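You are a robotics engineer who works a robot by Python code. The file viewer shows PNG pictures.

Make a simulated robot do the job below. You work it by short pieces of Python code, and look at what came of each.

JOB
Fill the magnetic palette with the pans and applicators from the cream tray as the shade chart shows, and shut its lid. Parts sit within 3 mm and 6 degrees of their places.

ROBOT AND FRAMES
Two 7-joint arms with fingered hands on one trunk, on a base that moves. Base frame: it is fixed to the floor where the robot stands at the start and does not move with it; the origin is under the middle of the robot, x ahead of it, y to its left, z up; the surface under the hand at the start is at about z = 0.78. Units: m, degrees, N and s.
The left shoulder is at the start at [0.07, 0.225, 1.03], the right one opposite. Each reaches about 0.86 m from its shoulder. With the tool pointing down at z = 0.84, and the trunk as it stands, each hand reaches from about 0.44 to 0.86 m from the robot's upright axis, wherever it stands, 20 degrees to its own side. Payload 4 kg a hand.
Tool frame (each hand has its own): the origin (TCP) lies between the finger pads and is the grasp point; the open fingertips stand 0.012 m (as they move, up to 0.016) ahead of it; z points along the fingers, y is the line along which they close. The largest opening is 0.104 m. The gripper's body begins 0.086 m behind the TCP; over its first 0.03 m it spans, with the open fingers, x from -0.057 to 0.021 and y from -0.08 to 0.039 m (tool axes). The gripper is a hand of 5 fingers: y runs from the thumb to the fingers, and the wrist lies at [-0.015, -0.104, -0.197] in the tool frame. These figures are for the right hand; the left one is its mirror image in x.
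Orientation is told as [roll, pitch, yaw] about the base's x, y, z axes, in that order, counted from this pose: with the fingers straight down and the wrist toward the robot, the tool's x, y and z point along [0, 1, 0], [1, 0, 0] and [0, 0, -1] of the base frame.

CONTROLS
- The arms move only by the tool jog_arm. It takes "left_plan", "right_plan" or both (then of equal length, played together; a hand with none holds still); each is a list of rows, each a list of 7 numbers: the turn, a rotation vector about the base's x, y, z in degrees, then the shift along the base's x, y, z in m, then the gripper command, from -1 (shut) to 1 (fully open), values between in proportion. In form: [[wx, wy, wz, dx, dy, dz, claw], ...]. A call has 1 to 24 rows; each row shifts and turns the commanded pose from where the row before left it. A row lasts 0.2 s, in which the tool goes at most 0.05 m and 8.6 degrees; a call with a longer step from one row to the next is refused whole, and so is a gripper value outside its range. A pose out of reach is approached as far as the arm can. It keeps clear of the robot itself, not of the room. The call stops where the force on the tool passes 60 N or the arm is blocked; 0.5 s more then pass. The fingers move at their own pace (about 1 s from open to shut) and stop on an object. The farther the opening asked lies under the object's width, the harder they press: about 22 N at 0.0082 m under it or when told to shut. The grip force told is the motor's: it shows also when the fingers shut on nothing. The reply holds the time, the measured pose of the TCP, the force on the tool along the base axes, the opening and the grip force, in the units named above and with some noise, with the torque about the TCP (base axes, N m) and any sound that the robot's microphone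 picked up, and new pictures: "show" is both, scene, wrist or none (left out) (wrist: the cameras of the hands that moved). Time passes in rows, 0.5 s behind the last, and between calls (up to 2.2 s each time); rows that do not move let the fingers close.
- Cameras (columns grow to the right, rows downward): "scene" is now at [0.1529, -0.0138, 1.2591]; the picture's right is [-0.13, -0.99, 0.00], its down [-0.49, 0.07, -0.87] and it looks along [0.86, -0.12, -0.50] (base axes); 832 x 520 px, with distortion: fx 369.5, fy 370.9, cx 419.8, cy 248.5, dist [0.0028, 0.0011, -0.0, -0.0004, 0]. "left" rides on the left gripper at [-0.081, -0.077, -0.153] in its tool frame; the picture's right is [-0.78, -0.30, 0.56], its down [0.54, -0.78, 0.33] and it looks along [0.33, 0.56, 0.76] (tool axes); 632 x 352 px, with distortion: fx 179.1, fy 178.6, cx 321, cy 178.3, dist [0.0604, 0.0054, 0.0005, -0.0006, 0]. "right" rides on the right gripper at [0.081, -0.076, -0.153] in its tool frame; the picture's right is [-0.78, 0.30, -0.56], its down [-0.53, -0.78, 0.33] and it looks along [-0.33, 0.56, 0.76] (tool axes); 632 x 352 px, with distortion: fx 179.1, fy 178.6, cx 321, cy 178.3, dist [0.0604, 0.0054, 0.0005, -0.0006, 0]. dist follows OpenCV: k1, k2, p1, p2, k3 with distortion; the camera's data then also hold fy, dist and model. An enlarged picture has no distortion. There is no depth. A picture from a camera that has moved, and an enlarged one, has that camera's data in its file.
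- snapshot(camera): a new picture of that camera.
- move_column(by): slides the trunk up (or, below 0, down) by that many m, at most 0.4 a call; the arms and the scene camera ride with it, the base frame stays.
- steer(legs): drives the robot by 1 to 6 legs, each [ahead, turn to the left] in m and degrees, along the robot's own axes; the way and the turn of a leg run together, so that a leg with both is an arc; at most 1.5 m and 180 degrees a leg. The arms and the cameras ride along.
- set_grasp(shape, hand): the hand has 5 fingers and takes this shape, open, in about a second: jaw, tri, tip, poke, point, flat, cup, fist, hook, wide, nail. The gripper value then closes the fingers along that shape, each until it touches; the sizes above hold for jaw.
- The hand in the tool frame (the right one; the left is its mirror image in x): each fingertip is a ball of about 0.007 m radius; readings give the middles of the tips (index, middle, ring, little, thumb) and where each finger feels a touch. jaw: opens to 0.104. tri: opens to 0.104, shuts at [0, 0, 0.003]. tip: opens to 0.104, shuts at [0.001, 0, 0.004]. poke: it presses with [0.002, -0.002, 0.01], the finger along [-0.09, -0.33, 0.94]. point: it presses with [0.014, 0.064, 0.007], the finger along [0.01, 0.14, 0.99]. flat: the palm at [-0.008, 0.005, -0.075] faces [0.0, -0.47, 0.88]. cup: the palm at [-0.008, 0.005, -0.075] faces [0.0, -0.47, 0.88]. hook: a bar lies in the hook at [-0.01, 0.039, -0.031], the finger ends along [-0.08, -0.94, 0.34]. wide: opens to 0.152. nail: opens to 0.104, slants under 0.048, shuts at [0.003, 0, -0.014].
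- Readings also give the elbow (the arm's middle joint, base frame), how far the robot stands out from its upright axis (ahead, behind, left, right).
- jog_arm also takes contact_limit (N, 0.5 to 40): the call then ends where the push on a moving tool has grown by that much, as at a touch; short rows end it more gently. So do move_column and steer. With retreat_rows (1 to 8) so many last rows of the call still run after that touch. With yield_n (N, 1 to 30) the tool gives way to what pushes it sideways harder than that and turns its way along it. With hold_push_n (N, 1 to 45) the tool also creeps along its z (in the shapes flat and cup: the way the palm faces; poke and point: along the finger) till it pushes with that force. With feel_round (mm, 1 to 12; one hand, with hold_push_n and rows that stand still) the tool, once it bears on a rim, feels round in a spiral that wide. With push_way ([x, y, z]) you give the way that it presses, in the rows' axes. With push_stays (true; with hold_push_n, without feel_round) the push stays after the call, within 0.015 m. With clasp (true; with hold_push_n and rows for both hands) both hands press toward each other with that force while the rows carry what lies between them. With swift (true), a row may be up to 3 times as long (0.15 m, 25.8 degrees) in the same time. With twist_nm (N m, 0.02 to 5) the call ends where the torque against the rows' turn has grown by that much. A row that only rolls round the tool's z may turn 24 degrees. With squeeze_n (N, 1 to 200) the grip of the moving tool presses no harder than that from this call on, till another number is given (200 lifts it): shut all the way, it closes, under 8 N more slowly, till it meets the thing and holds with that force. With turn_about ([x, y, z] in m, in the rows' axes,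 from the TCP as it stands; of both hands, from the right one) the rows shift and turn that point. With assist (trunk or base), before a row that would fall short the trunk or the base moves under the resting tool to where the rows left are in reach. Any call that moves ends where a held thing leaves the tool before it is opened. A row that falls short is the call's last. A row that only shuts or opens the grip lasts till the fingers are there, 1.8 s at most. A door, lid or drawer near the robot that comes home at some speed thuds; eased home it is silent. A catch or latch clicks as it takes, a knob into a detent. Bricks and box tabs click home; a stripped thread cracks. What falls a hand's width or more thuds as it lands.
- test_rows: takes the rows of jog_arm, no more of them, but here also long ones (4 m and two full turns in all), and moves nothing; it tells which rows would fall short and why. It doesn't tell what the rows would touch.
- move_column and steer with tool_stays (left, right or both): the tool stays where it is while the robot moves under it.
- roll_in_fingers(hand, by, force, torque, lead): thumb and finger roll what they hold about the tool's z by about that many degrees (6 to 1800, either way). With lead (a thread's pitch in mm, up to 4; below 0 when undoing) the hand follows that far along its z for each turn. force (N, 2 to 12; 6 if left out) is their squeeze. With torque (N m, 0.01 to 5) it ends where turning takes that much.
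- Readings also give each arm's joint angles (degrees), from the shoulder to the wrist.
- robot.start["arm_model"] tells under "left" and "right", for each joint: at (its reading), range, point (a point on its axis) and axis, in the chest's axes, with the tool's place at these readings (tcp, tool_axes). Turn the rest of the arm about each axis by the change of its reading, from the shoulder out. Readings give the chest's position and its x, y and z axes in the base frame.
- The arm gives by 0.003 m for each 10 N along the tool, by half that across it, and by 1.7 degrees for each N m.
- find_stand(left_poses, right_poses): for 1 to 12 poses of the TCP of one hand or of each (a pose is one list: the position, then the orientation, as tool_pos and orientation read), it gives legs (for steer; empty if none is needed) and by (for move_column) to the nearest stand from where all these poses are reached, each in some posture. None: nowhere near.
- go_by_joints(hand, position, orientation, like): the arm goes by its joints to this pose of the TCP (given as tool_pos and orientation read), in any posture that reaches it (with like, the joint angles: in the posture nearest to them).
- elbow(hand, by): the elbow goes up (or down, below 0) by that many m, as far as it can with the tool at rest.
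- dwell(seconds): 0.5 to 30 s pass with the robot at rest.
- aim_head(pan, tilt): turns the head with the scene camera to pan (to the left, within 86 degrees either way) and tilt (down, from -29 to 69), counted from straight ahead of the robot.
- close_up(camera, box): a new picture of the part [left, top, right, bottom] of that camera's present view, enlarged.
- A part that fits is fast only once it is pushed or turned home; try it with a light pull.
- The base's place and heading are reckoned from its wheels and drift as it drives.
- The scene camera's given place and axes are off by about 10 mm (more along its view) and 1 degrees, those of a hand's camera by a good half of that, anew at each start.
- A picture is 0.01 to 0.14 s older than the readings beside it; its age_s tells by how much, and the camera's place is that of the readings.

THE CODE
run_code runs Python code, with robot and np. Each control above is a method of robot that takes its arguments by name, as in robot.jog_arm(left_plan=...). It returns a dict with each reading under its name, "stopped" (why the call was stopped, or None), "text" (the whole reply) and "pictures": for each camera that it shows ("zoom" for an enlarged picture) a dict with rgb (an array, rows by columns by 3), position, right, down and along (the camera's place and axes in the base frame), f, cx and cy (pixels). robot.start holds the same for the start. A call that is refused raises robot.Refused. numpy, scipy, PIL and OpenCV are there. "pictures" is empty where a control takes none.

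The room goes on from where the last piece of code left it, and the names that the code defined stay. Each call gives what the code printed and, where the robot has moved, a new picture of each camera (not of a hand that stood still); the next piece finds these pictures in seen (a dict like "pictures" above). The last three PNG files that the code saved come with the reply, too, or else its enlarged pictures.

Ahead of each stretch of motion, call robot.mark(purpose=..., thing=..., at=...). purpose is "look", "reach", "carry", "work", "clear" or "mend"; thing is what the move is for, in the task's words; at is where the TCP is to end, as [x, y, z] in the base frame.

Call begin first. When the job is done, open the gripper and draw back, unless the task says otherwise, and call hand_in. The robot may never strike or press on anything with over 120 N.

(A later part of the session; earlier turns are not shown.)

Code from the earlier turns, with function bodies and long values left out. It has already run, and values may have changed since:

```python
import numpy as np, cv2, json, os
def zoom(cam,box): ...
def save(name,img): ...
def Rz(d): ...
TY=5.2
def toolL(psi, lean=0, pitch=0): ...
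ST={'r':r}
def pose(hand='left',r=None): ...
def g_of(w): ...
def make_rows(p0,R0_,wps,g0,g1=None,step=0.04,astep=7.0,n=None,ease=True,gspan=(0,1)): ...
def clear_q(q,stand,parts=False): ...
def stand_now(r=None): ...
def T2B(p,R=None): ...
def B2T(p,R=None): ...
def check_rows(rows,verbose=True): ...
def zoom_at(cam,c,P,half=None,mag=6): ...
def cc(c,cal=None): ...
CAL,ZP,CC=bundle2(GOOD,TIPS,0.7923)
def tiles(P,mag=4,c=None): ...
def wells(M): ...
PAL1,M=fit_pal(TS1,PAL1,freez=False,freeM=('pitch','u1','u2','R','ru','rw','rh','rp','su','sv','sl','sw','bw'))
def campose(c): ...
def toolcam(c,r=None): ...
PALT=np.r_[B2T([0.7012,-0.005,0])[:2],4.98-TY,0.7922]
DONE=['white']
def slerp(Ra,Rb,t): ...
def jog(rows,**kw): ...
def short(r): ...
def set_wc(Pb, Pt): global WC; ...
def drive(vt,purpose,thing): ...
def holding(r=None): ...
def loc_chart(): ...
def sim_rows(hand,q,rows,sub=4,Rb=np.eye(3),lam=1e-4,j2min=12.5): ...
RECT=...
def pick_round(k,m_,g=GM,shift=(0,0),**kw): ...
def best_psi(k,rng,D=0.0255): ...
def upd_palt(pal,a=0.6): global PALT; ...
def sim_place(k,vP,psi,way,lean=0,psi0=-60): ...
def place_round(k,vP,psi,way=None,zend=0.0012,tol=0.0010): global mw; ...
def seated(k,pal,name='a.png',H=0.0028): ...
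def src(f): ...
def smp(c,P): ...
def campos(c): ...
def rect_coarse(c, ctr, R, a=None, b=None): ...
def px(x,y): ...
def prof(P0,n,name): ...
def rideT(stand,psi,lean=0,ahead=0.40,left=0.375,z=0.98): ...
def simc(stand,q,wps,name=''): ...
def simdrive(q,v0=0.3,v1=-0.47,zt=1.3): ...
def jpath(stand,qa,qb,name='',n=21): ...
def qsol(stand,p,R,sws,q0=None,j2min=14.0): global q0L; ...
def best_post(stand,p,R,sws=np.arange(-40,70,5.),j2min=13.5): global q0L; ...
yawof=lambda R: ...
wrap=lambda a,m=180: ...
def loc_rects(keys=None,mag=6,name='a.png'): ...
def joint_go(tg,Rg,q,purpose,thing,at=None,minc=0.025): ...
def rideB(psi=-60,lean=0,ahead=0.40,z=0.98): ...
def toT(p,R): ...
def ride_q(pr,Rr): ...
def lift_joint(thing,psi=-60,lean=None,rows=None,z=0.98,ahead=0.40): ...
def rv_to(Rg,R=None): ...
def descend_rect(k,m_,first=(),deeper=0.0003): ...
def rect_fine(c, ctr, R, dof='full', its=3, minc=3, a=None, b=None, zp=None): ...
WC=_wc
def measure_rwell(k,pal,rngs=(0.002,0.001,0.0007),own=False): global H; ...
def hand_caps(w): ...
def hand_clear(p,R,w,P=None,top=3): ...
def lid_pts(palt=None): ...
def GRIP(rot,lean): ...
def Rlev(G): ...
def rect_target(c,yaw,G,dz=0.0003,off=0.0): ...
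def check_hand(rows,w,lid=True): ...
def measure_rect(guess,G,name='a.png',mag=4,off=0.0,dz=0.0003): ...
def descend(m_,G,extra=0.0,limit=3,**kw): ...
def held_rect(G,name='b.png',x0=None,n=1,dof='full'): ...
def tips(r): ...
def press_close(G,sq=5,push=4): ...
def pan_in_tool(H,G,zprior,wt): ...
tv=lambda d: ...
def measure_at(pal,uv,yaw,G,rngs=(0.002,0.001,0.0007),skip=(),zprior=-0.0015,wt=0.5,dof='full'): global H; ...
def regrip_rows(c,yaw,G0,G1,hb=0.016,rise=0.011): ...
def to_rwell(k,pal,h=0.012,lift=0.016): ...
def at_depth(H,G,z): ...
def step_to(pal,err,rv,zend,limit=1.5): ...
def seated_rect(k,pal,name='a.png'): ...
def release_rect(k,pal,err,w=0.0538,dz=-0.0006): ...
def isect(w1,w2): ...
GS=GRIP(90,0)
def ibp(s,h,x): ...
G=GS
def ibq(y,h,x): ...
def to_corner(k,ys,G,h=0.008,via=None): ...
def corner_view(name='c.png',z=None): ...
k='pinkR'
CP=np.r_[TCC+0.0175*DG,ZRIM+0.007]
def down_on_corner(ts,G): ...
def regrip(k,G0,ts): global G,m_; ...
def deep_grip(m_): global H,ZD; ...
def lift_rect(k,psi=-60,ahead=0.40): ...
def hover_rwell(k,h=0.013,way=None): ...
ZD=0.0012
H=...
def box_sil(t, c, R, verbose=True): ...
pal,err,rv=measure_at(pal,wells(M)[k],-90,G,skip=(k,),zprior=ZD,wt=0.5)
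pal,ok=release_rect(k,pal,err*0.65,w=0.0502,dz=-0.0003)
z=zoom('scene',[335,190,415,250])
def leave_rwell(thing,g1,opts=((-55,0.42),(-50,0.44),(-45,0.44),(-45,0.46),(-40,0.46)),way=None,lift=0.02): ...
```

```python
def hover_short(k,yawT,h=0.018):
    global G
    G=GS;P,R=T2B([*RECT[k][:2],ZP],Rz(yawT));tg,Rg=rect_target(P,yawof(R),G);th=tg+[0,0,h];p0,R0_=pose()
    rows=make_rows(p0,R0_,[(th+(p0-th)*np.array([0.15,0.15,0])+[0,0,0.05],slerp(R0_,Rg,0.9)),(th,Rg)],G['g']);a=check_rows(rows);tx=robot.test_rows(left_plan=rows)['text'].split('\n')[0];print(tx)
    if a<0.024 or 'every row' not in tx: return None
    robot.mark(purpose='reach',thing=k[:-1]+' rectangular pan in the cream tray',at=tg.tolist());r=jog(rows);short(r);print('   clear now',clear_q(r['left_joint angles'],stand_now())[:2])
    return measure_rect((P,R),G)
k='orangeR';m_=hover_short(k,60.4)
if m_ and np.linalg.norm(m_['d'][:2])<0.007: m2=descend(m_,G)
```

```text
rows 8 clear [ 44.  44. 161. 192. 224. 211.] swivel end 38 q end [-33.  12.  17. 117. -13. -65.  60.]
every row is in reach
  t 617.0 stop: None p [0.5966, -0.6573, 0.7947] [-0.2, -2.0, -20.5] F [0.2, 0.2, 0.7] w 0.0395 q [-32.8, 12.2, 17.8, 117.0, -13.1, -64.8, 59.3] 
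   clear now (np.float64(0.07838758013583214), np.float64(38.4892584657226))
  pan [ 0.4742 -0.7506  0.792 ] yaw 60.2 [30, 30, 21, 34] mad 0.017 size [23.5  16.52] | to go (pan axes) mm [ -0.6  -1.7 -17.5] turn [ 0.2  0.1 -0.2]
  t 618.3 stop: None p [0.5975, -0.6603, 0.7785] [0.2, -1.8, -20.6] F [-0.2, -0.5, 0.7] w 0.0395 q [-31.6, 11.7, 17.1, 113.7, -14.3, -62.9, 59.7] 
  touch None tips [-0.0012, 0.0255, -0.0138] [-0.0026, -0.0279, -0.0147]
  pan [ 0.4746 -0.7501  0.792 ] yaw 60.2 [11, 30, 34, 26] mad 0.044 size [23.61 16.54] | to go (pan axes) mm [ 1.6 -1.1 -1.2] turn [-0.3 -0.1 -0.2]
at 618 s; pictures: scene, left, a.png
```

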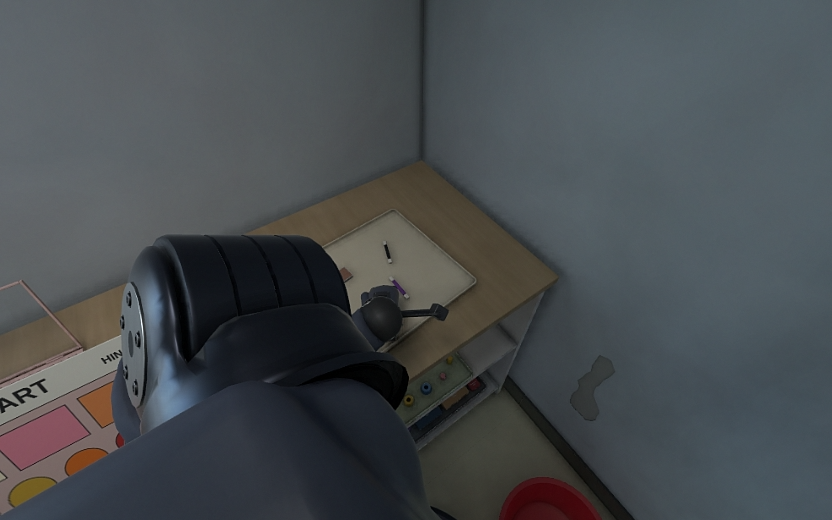

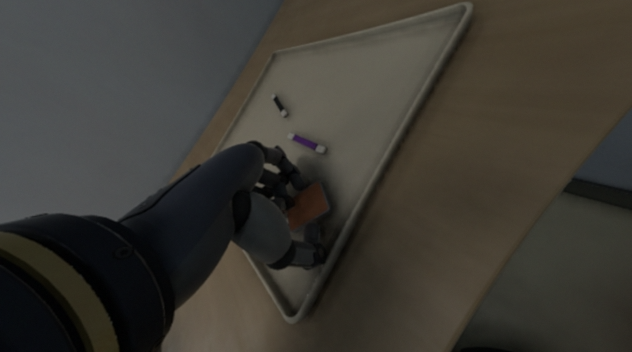

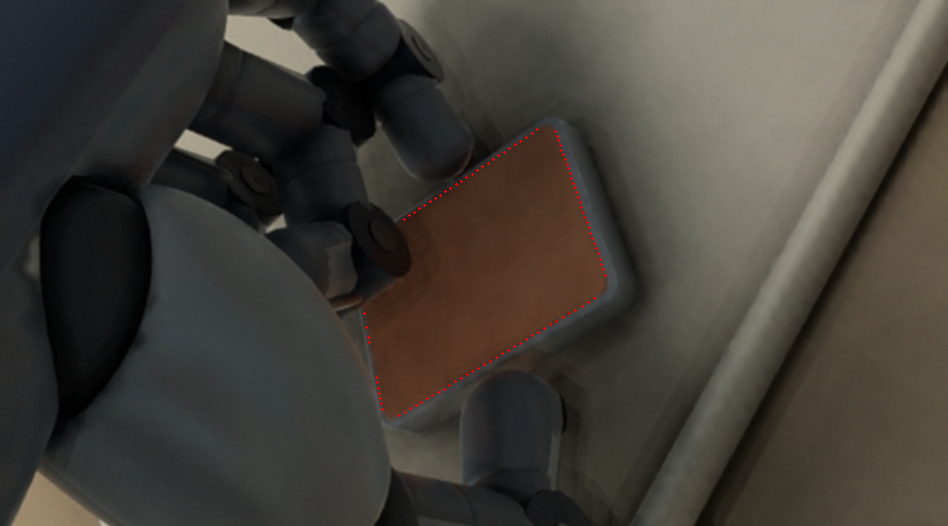

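```python
def press_close(G,sq=4,push=4,d=(0,0)):
    r=jog([[0,0,0,d[0],d[1],0,G['g']],[0,0,0,0,0,0,G['g']]]+[[0,0,0,0,0,0,-1]]*2,squeeze_n=sq,hold_push_n=push);short(r);tips(r);return held_rect(G,name='a.png')
cA=robot.snapshot(camera='left')['pictures']['left'];ZA1=zoom_at('left',cc(cA),T2B([0.535,-0.811,0.788]),mag=6);WCZ1=WC.copy()
H=press_close(G,d=m2['d'][:2]*0.7)
if holding() and H is not None and (Rlev(G)@(H[0]-G['PB']))[2]>-0.002:
    r=to_corner(k,139.5,G)
    if r and holding(): H=held_rect(G,x0=H) or H;ts=corner_view()
```

```text
t 620.0 stop: None p [0.5996, -0.6589, 0.7772] [0.0, -1.7, -20.6] F [-1.3, 0.1, 3.7] w 0.0317 q [-31.6, 11.8, 17.3, 113.3, -13.9, -62.4, 59.7] 
  tips [-0.0019, 0.0223, -0.0146] [-0.0017, -0.0244, -0.0151] ff 4.1 touch [[-0.0024, 0.0174, -0.0145], None, None, None, [-0.0004, -0.0227, -0.0111]]
  held rect: top centre rel. ball line (pan axes) mm [0.33 0.02 0.11] turn [-0.3  0.  -0.8] [20, 30, 27, 29] mad 0.024
rows 15 clear [ 83.  74. 159. 189. 226. 212.] swivel end 12 q end [  34.   12.   -0.   49.  -19. -109.  129.]
every row is in reach
  t 623.4 stop: None p [0.6042, -0.8684, 0.7938] [0.3, -2.0, 58.5] F [-0.4, 0.3, -0.4] w 0.0308 q [34.8, 6.0, 14.6, 48.3, -35.7, -105.7, 122.1] 
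  tips [-0.0019, 0.0223, -0.0146] [-0.0017, -0.0244, -0.0151] ff 3.9 touch [[-0.0022, 0.0172, -0.0141], None, None, None, [-0.0018, -0.0197, -0.014]]
  held rect: top centre rel. ball line (pan axes) mm [ 0.39 -0.22 -0.93] turn [-1.7 -0.2 -0.7] [20, 30, 26, 29] mad 0.016
  pan centre [ 0.4488 -0.961   0.8069] want [ 0.4506 -0.958   0.8007]
at 623 s; pictures: scene, left, a.png, b.png, c.png
```

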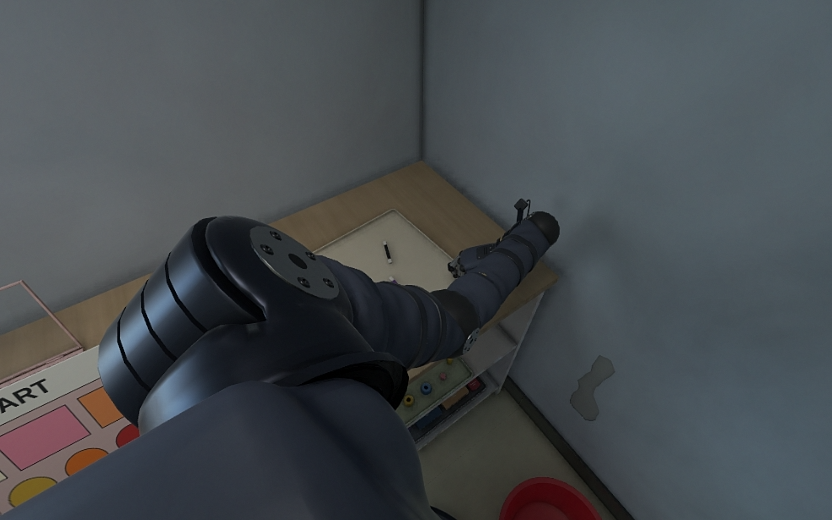

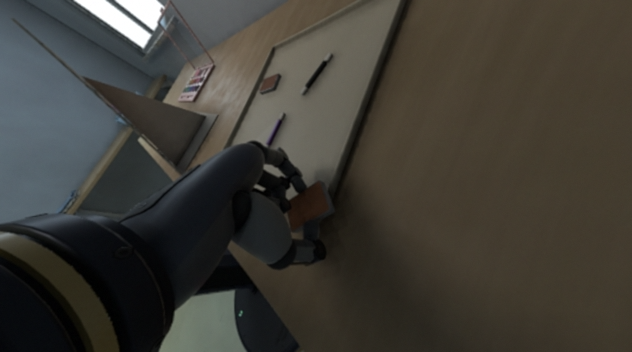

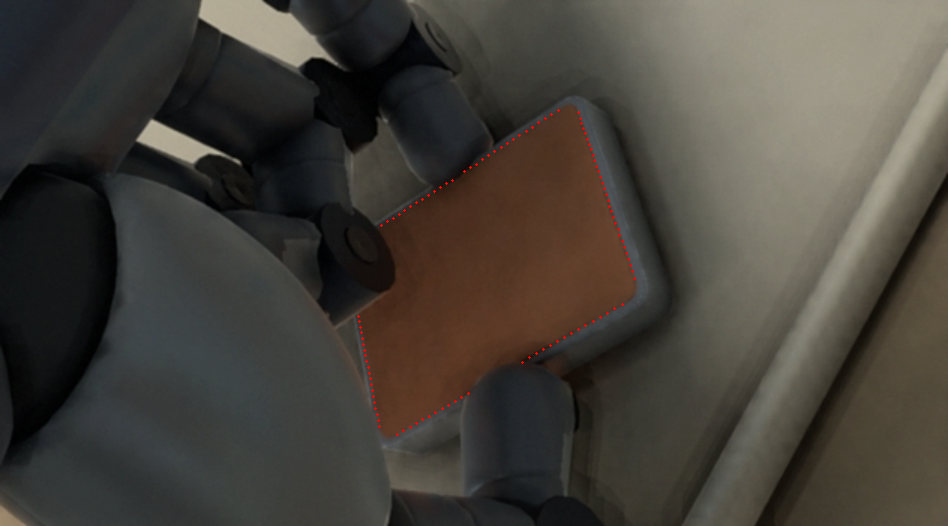

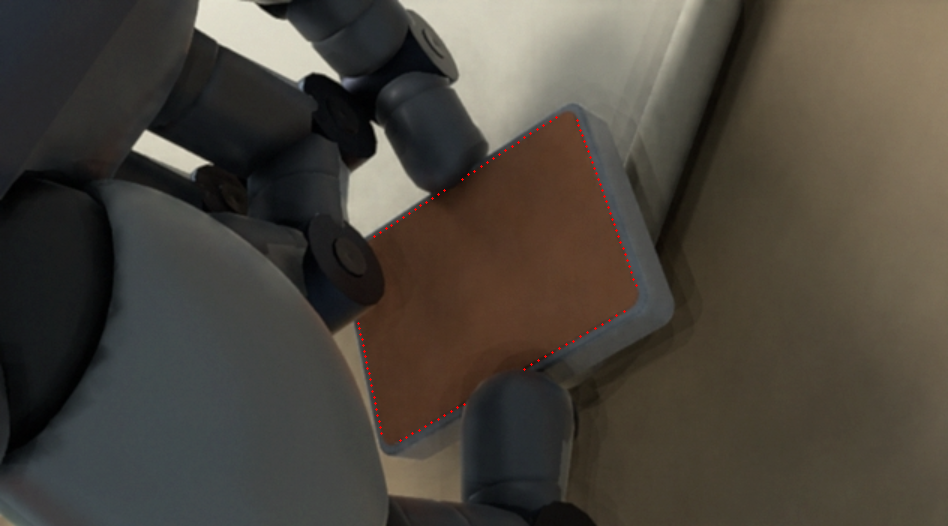

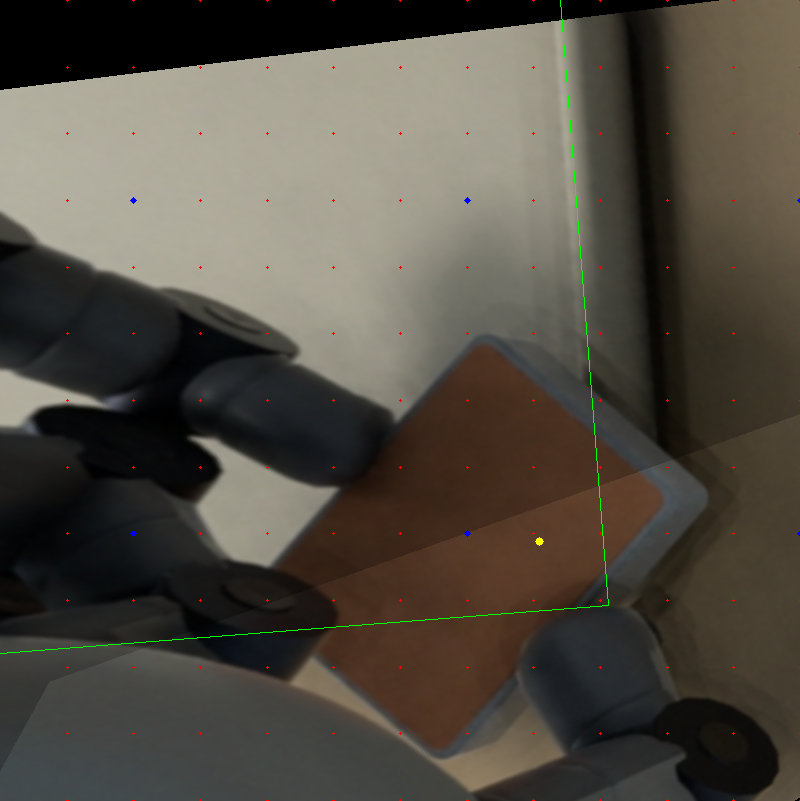

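```python
r=down_on_corner(ts,G);H=held_rect(G,x0=H) or H;ts=corner_view()
pt,Rt=campose(ts[0]);q_=B2T(pt+Rt@H[0])
if np.linalg.norm(q_[:2]-CP[:2])<0.003 and abs(q_[2]-0.8013)<0.0016: m_=regrip(k,G,ts)
```

```text
t 624.8 stop: stopped in row 4 (left hand): the force on the tool changed by as much as was asked; the commanded pose now lies on the row's line, as far along as the tool got p [0.6054, -0.8649, 0.7887] [0.2, -1.8, 58.4] F [0.5, 0.2, 1.0] w 0.031 q [34.3, 6.2, 14.8, 48.1, -35.5, -104.9, 122.2] 
  tips [-0.0019, 0.0223, -0.0146] [-0.0024, -0.0241, -0.0145] ff 3.5 touch [[-0.0015, 0.0176, -0.0137], None, None, None, [-0.0023, -0.0188, -0.0139]]
  held rect: top centre rel. ball line (pan axes) mm [ 0.38 -0.29 -0.45] turn [-0.6  0.1 -0.6] [20, 30, 28, 29] mad 0.022
  pan centre [ 0.4526 -0.9566  0.8016] want [ 0.4506 -0.958   0.8007]
rows 15 clear [ 98.  98. 401. 433. 383. 426.] swivel end 46 q end [ 15.  32. -24.  83.  -7. -87.  61.]
every row is in reach
  t 628.7 stop: None p [0.6104, -0.864, 0.8036] [19.7, -0.4, -32.5] F [-0.2, 0.1, -0.2] w 0.0498 q [11.2, 20.8, -8.3, 83.6, -18.9, -84.0, 49.2] 
  tips [-0.0007, 0.0318, -0.0132] [-0.0017, -0.0332, -0.0126] ff 0.0 touch None
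  pan [ 0.4532 -0.9556  0.8016] yaw -40.3 [30, 1, 1, 34] mad 0.078 size [23.71 16.77] | to go (pan axes) mm [  0.    2.1 -16.7] turn [ 0.1 -0.1  1.1]
at 629 s; pictures: scene, left, b.png, c.png, a.png
```

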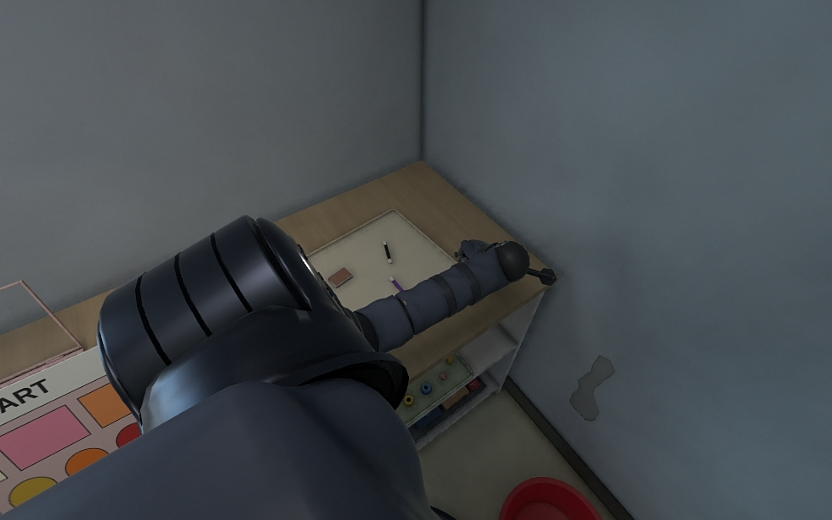

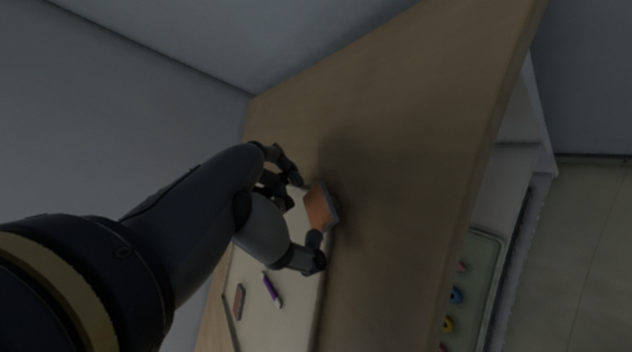

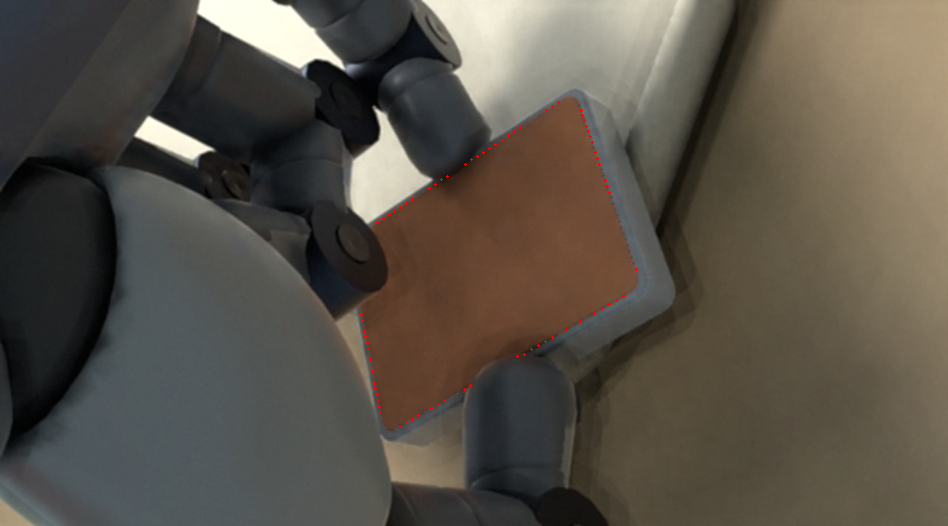

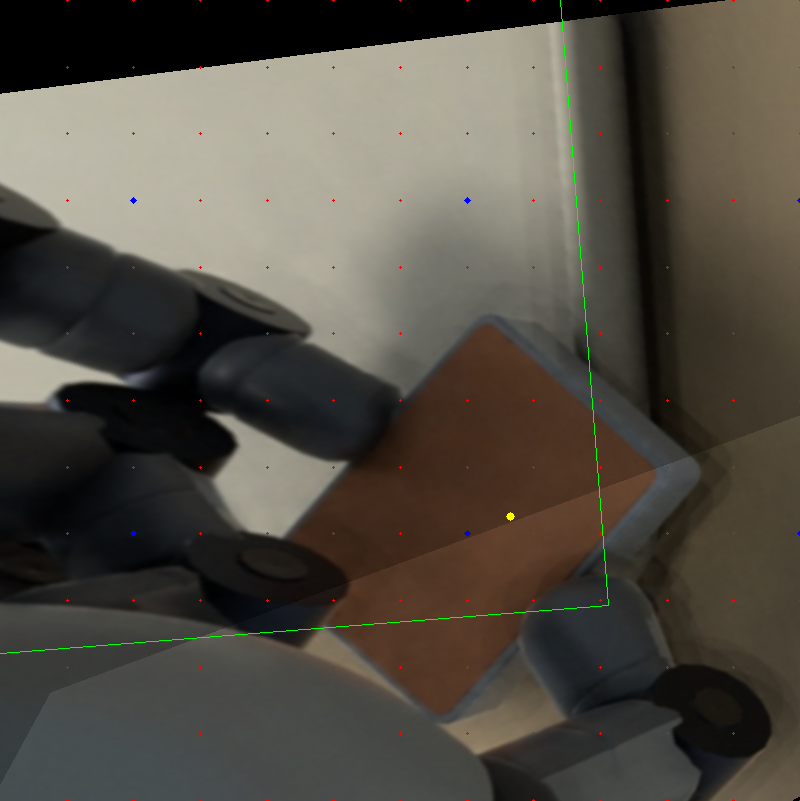

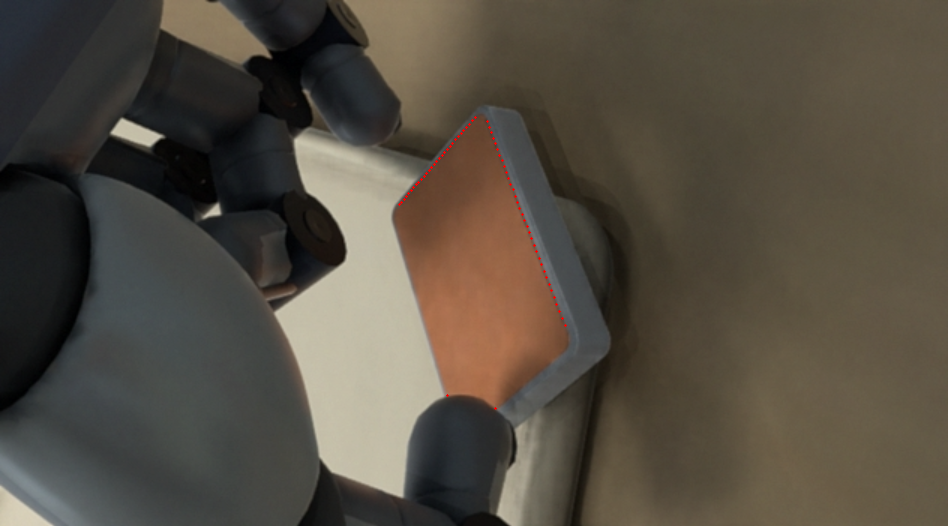

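```python
m_['d']=m_['d']+m_['R']@np.array([-0.0004,-0.0005,0.0])
if deep_grip(m_):
    dep=(Rlev(G)@(H[0]-G['PB']))[2];print(dep)
    if dep>0.0001 and lift_rect(k): H=held_rect(G,x0=H) or H
```

```text
t 630.5 stop: stopped in row 5 (left hand): the force on the tool changed by as much as was asked; the commanded pose now lies on the row's line, as far along as the tool got p [0.6112, -0.8627, 0.7886] [19.8, -0.4, -31.3] F [-0.6, 0.1, -0.8] w 0.0498 q [11.5, 20.0, -8.4, 80.7, -20.0, -82.4, 51.0] 
  touch [None, None, None, None, [0.0012, -0.027, -0.0048]] tips [-0.0007, 0.0318, -0.0132] [-0.0005, -0.0334, -0.0132]
  pan [ 0.4529 -0.9574  0.8016] yaw -40.6 [29, 30, 4, 34] mad 0.033 size [23.51 16.66] | to go (pan axes) mm [ 0.7  0.2 -1.9] turn [ 0.1 -0.1 -0.3]
not closing
at 630 s; pictures: scene, left, a.png
```

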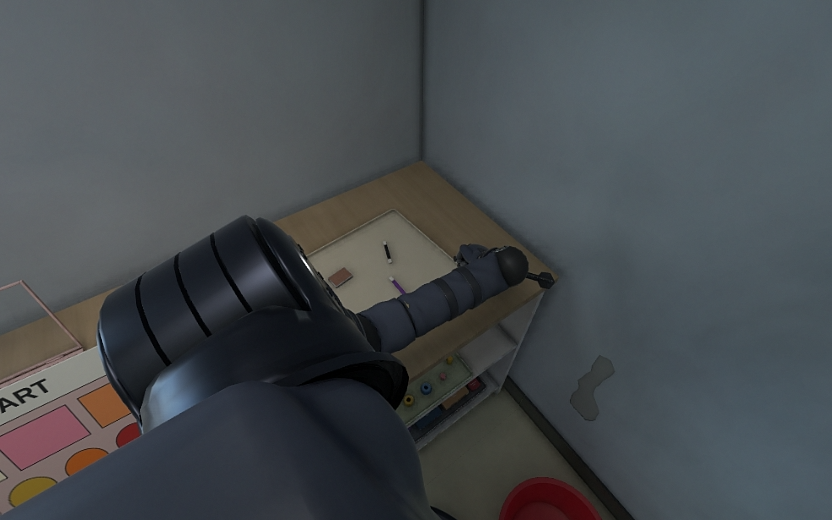

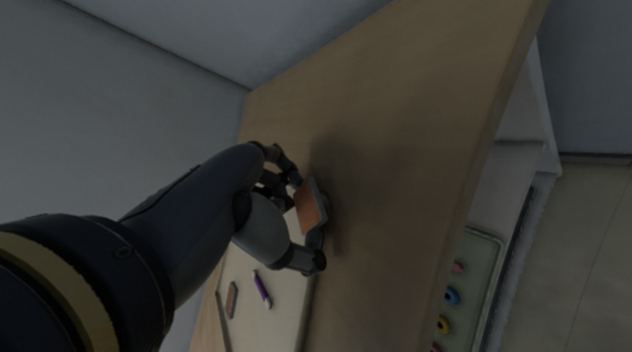

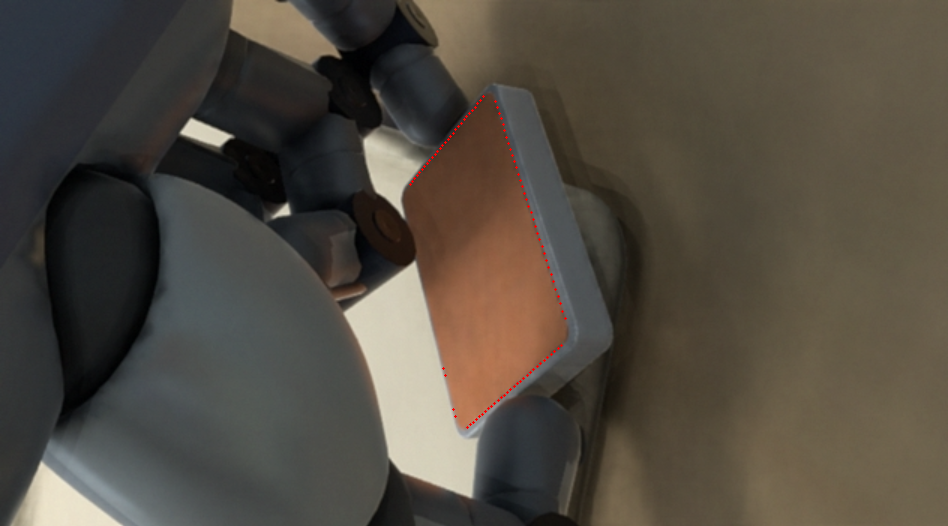

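```python
Rm=m_['R'];d=Rm@np.array([-0.0005,-0.0014,0])
r=jog([[0,0,0,d[0],d[1],0,G['g']],[0,0,0,0,0,-0.0017,G['g']]],contact_limit=2);short(r);tips(r)
m2=measure_rect((m_['c'],Rm),G,off=0.001,dz=-0.0008)
if m2 and m2['d'][2]>-0.0011:
    r=jog([[0,0,0,0,0,0,-1]],squeeze_n=4);short(r);tips(r);ZD=0.0008+m2['d'][2]
    H=held_rect(G,x0=(G['PB']+Rlev(G).T@np.array([0,0.002,ZD]),Rlev(G).T.copy()))
```

```text
t 631.3 stop: None p [0.6095, -0.8628, 0.7873] [19.8, -0.4, -31.3] F [-0.5, 0.4, -0.9] w 0.0498 q [11.5, 19.8, -8.5, 80.4, -20.2, -82.2, 51.2] 
  tips [-0.0007, 0.0318, -0.0132] [-0.0012, -0.033, -0.0135] ff 0.1 touch None
  pan [ 0.453  -0.9555  0.8016] yaw -41.0 [0, 30, 0, 34] mad 0.039 size [23.7  16.81] | to go (pan axes) mm [ 1.2  1.7 -0.8] turn [ 0.1  0.  -0.7]
  t 632.2 stop: None p [0.6092, -0.8628, 0.7873] [19.8, -0.4, -31.3] F [-0.4, -0.8, -0.5] w 0.0443 q [11.5, 19.8, -8.5, 80.4, -20.2, -82.2, 51.2] 
  tips [-0.001, 0.0306, -0.0141] [-0.0008, -0.0306, -0.0148] ff 3.6 touch [[-0.0009, 0.025, -0.0144], None, None, None, [-0.0005, -0.0245, -0.0131]]
  held rect: top centre rel. ball line (pan axes) mm [0.65 0.7  1.84] turn [-0.1 -0.2 -0.6] [30, 30, 23, 34] mad 0.033
at 632 s; pictures: scene, left, a.png, b.png
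```

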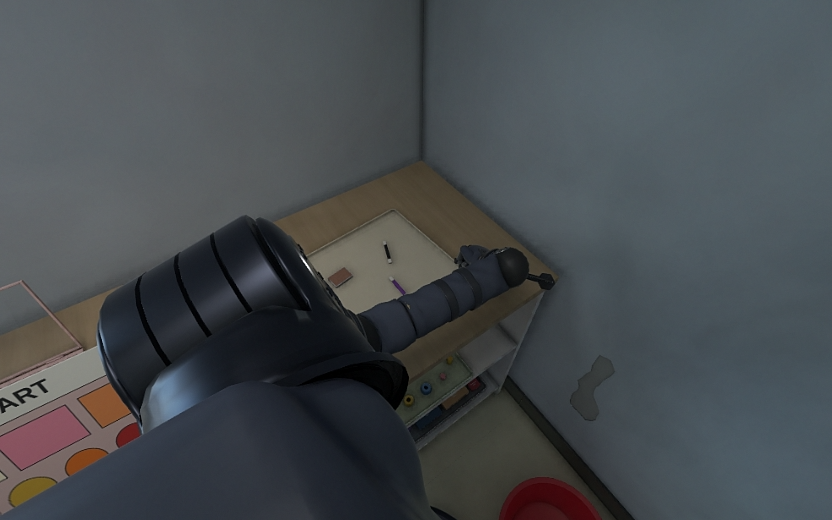

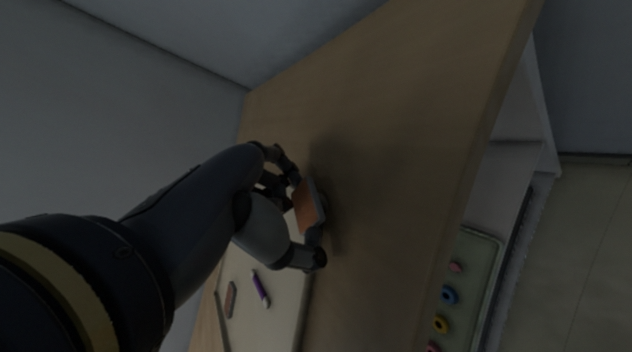

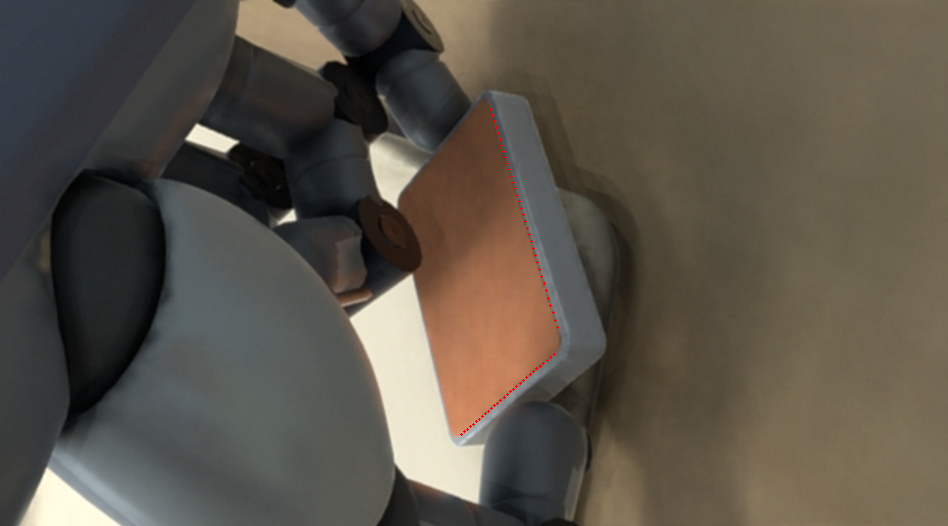

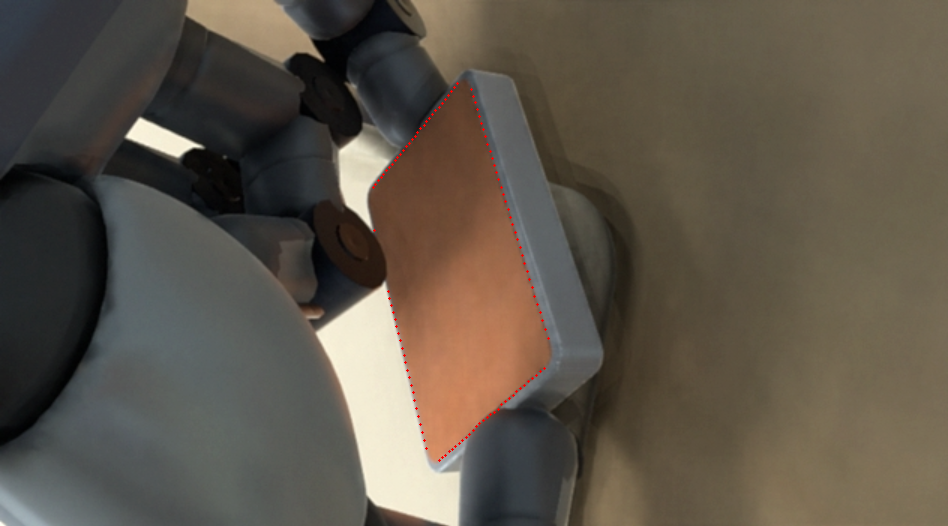

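```python
ZD=0.0017;mw=None
if lift_rect(k):
    H=held_rect(G,x0=H) or H
    WAY3=[([0.515,0.05,0.96],0.2),([0.645,0.02,0.885],0.8)]
    for vP in (0.30,0.33):
        st=[0.028,vP,-90,1.3];w=np.r_[PALT[:2]+wells(M)[k],0.792];Rg=toolL(-91,20,-0.4);R0_=toolL(-60,20,-0.4)
        simc(st,ST['r']['left_joint angles'],[(P,slerp(R0_,Rg,t)) for P,t in WAY3]+[(w+[-0.012,0.004,0.035],Rg),(w,Rg)],'place %.2f'%vP)
    if (Rlev(G)@(H[0]-G['PB']))[2]>0.0003:
        drive(0.315,'carry','orange rectangular pan to its well');tips(ST['r'])
        if loc_chart() is not None and holding():
            H=held_rect(G,x0=H,name='a.png') or H
            mw=hover_rwell(k,way=WAY3)
```

```text
rows 9 clear [ 41.  41. 334. 377. 381. 335.] swivel end 33 q end [  -0.   30.   -4.  132.   -8. -109.   30.]
  drive clear 25
  t 633.3 stop: None p [0.6104, -0.8621, 0.8159] [19.8, -0.4, -31.3] F [-0.1, 1.0, -0.3] w 0.0446 q [11.3, 20.5, -7.5, 85.5, -19.4, -86.4, 48.6] 
joint path   [ 82.  82. 337. 379. 383. 337.] sw 18 dev 16 zmin 0.816 [  -0.   16.    3.  131.  -18. -106.   15.]
  t 635.3 stop: None p [0.541, -0.7809, 0.9802] [20.1, -0.3, -51.5] F [-0.2, -0.8, 0.3] w 0.0446 q [-0.5, 15.2, 3.3, 132.0, -18.2, -105.6, 14.3] 
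   clear now (np.float64(0.08404172264604937), np.float64(16.976532873486278))
  tips [-0.0006, 0.0311, -0.0133] [-0.0013, -0.0303, -0.0143] ff 4.2 touch [[-0.0001, 0.0256, -0.014], None, None, None, [-0.0009, -0.024, -0.0138]]
  held rect: top centre rel. ball line (pan axes) mm [1.04 0.46 2.12] turn [ 0.   0.3 -0.6] [30, 30, 18, 34] mad 0.032
place 0.30             [247. 124.  84.  82.  33.  84.] sw 61 err 0 n15 [ -4.  48.  17.  52.  70. -34. -60.]
place 0.33             [243. 124.  85.  83.  38.  93.] sw 53 err 0 n14 [  5.  47.  16.  46.  66. -36. -62.]
drive from [  0.03   -0.457 -90.646] leg -0.772 1.0 clear 49
  t 639.6 None stand [  0.026   0.316 -89.646   1.301] w 0.0446 
  tips [-0.0006, 0.0311, -0.0133] [-0.0013, -0.0303, -0.0143] ff 4.4 touch [[-0.0008, 0.0263, -0.0138], None, None, None, [-0.0004, -0.0239, -0.0141]]
  stand [  0.02     0.311  -89.4624] change [-0.0065 -0.0045  0.184 ] res mm [0. 0.]
  held rect: top centre rel. ball line (pan axes) mm [1.4  0.97 1.74] turn [-0.1  0.2 -0.7] [28, 30, 34, 34] mad 0.031
rows 16 clear [246. 129.  86.  90.  39.  91.] swivel end 57 q end [  0.  48.  17.  49.  70. -36. -63.]
  hand to chart: idx2 44 idx1 46 idx0 49 | to lid: little 13 ring 22 th0 27
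  t 643.1 stop: None p [0.7739, 0.0347, 0.7975] [20.0, -0.3, -82.3] F [-0.4, 0.5, 0.4] w 0.0446 q [0.4, 47.9, 17.1, 49.3, 68.1, -36.3, -62.3] 
  tips [-0.0006, 0.0311, -0.0133] [-0.0013, -0.0303, -0.0143] ff 4.1 touch [[-0.0017, 0.0262, -0.0137], None, None, None, [-0.0008, -0.0235, -0.0142]]
pal [0.7113 0.054  7.6027 0.792 ] n 155 inl 151 mad mm 0.067
  held rect: top centre rel. ball line (pan axes) mm [ 0.95 -0.2   2.01] turn [ 0.3  0.6 -0.4] [28, 25, 11, 34] mad 0.034
  pan->place mm [  3.75  -0.74 -13.79] turn (palette axes) [-0.8  0.3  0.2]
at 643 s; pictures: scene, right, left, a.png, b.png
```

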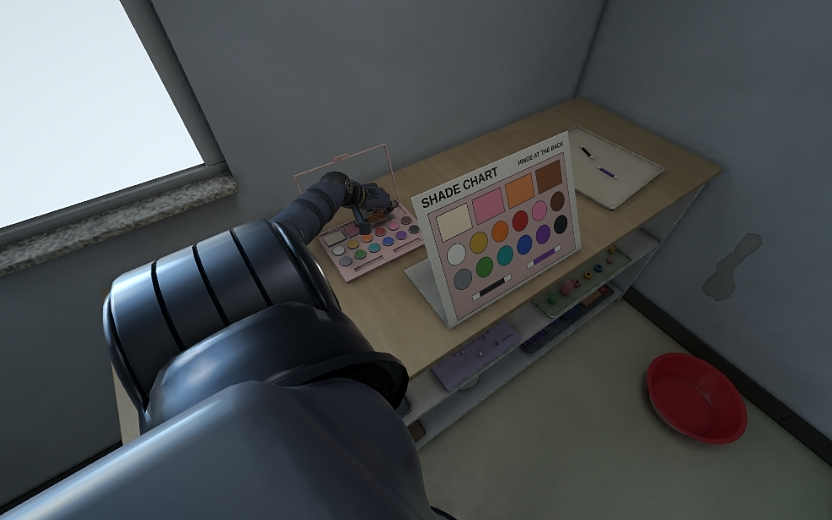

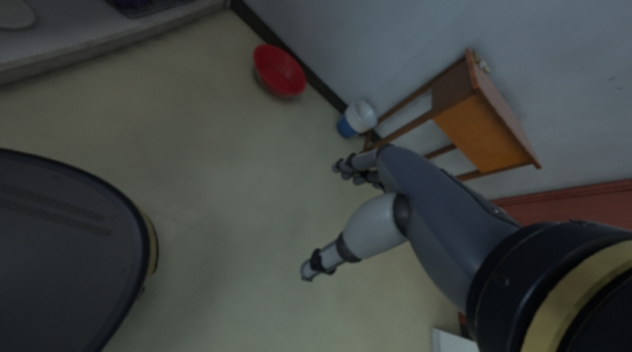

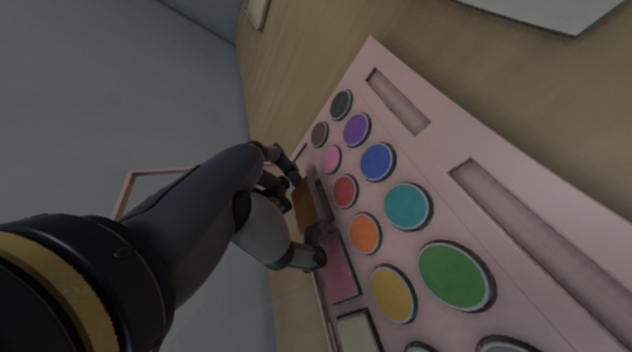

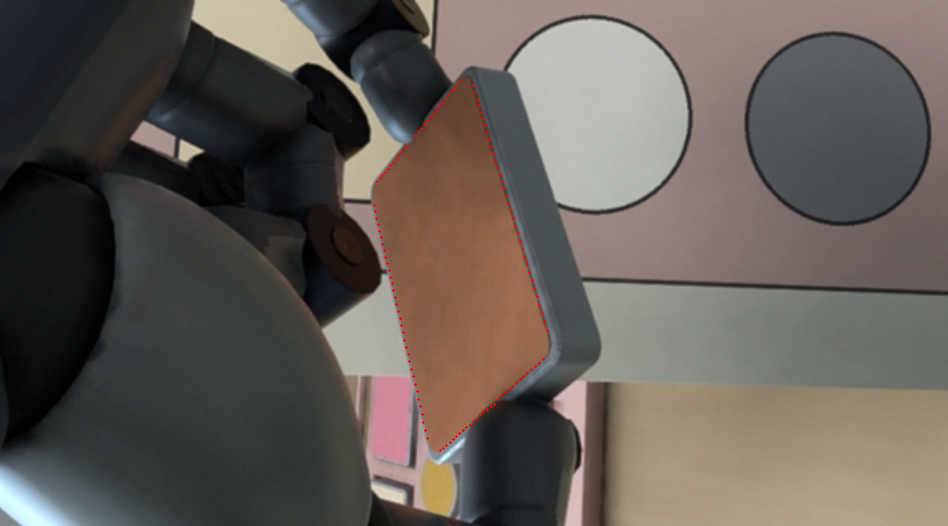

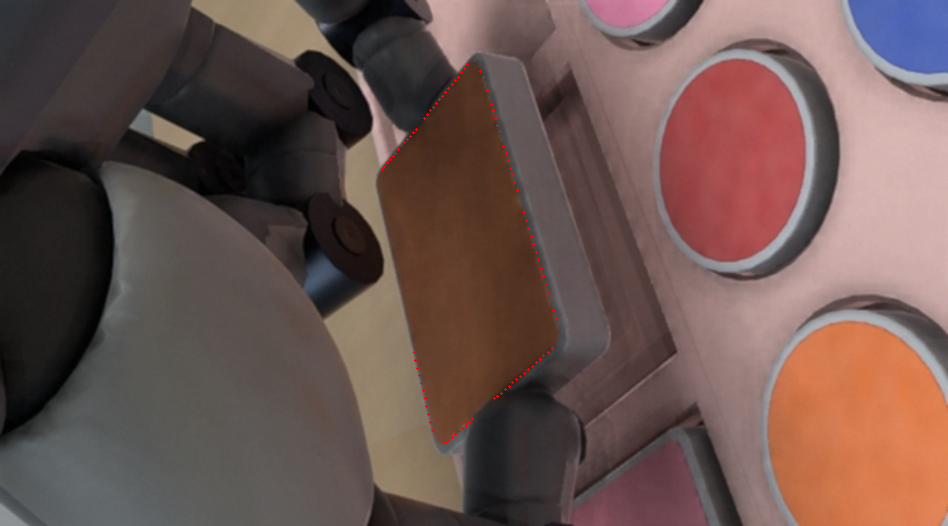

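```python
def finish_rect(k,mw,zend=0.0063):
    global pal,err,rv
    pal,err,rv=mw;err=err-np.array([0.0004,0,0])
    for it in range(2):
        r=step_to(pal,err,rv,zend)
        pal,err,rv=measure_at(pal,wells(M)[k],-90,G,skip=(k,),zprior=ZD,wt=0.5)
        if err is None or not holding(): return False
        if np.linalg.norm(err[:2])<0.0012 and abs(rv[2])<0.7 and err[2]>-zend-0.0012: break
    else: print('not released');return False
    pal,ok=release_rect(k,pal,err*0.65,w=0.0502,dz=float(np.clip(err[2]+zend-0.0003,-0.001,0)));return ok
ok=finish_rect(k,mw);print(ok)
z=zoom('scene',[320,195,420,265]);save('c.png',cv2.convertScaleAbs(z['rgb'],alpha=1.7))
```

```text
t 644.2 stop: None p [0.7769, 0.0354, 0.79] [20.2, -0.3, -82.3] F [0.6, -0.2, 0.6] w 0.0446 q [2.6, 47.5, 16.7, 46.0, 69.4, -35.8, -65.7] 
  tips [-0.0006, 0.0311, -0.0133] [-0.0013, -0.0303, -0.0143] ff 4.0 touch [[-0.0015, 0.0263, -0.0134], None, None, None, [-0.0007, -0.0239, -0.014]]
pal [0.7117 0.0535 7.686  0.7925] n 151 inl 143 mad mm 0.091
  held rect: top centre rel. ball line (pan axes) mm [ 1.08 -0.04  1.86] turn [ 0.2  0.5 -0.4] [27, 25, 30, 34] mad 0.032
  pan->place mm [ 0.27 -0.01 -6.96] turn (palette axes) [-0.5  0.4  0.3]
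  t 645.7 stop: None p [0.7773, 0.0335, 0.789] [20.2, -0.3, -82.3] F [0.2, -2.2, 1.0] w 0.0499 q [2.9, 47.4, 16.6, 45.6, 69.4, -35.7, -66.0] 
  tips [-0.0011, 0.0316, -0.0118] [-0.0009, -0.0325, -0.0132] ff 0.0 touch [None, None, None, None, [-0.0053, -0.0354, -0.0077]]
  seated: offset mm [-0.   -0.39] yaw 0.0 [28, 13, 0, 0] mad 0.047 | full: height 10.5 tilt [ 1.9 -4.8]
True
at 646 s; pictures: scene, left, b.png, a.png, c.png
```

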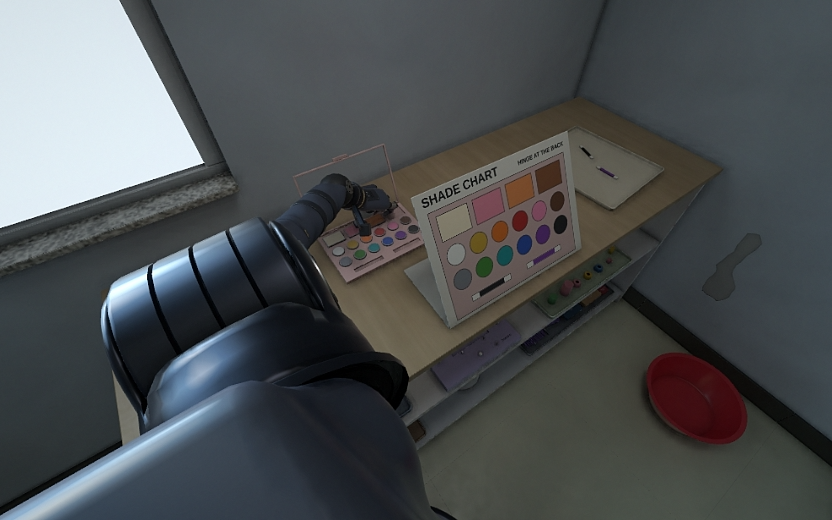

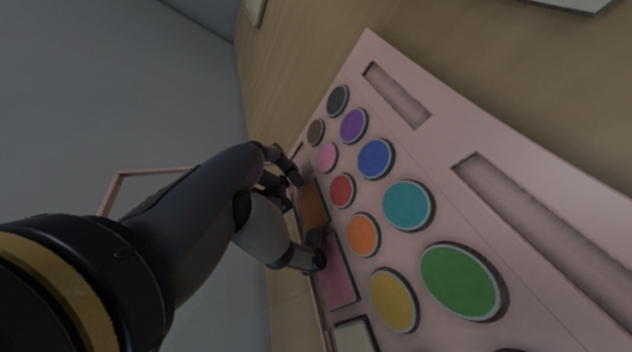

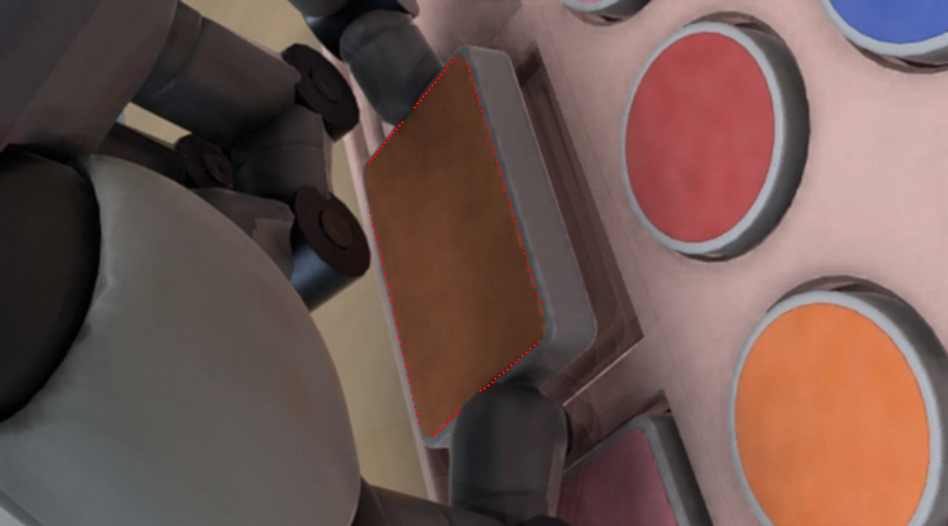

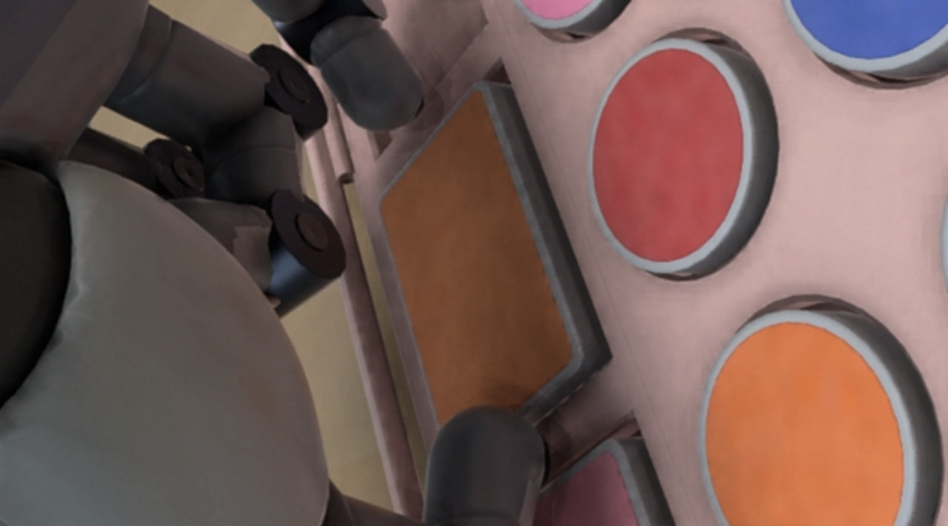

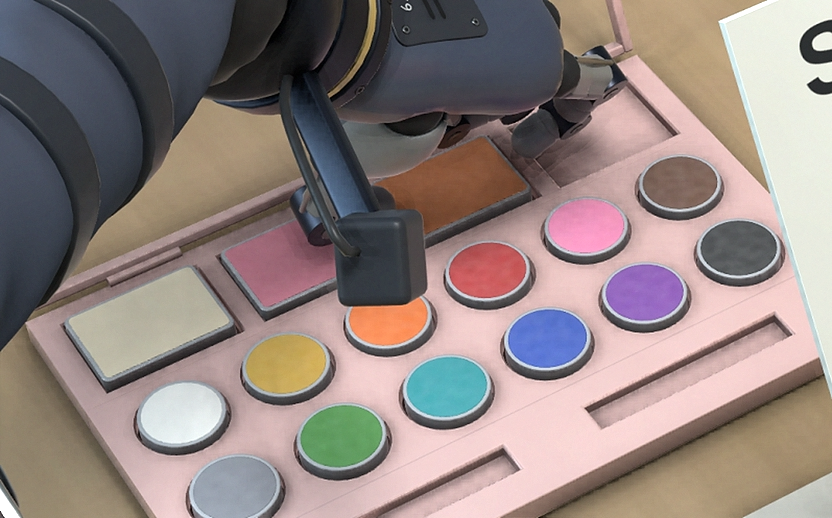

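```python
DONE.append('orangeR');upd_palt(pal,a=0.5)
if leave_rwell('orange rectangular pan in its well',GS['g'],way=[([0.65,0.02,0.885],0.3),([0.51,0.052,0.96],0.8)]):
    loc_chart();drive(-0.465,'reach','brown rectangular pan in the cream tray')
    fo=loc_rects(keys=['brownR'])
    if fo:
        P,R=T2B([*RECT['brownR'][:2],ZP],Rz(RECT['brownR'][2]));o=fo['brownR'];print(wrap(yawof(o[1])-yawof(R)))
        set_wc([o[0]],[RECT['brownR'][:2]])
    ts=tiles(T2B([[0.42,-0.99,0.79],[0.42,-0.9,0.79],[0.5,-0.9,0.79],[0.5,-0.99,0.79]]),mag=6);H=None;corner_view()
```

```text
palette in map [ 0.6963 -0.0653 -0.6139  0.7924] was [ 0.6977 -0.065  -1.4704  0.7924]
   -55 0.42 path 38 drive 35 [ -4.  25.  10. 132.   6. -99.  36.]
   -50 0.44 path 33 drive 43 [   2.   23.    7.  128.    1. -102.   38.]
   -45 0.44 path 32 drive 43 [   3.   20.    7.  127.   -4. -104.   39.]
   -45 0.46 path 32 drive 42 [   6.   20.    5.  124.   -5. -103.   40.]
   -40 0.46 path 31 drive 42 [   8.   17.    5.  123.  -10. -105.   41.]
  hand to chart: idx2 36 idx1 37 idx0 37 | to lid: little 12 ring 20 th0 25
  t 649.7 stop: None p [0.4258, -0.0498, 0.981] [0.1, -0.1, -40.7] F [0.2, 0.4, 0.2] w 0.0398 q [1.5, 20.9, 8.3, 128.4, -0.4, -101.8, 35.9] 
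  stand [  0.0228   0.3119 -89.8311] change [ 0.0027  0.001  -0.2687] res mm [0. 0.]
drive from [  0.023   0.312 -89.831] leg 0.777 0.0 clear 46
  t 654.0 None stand [  0.028  -0.469 -89.531   1.301] w 0.0398 
   brownR [261. 284.] (array([ 0.6371, -0.7141]), np.float64(-0.3), 90)
-0.2863454201370246
  stand [  0.0311  -0.4673 -89.5311] change [0.0029 0.0017 0.    ] res mm [0.]
at 654 s; pictures: scene, right, left, a.png, c.png
```

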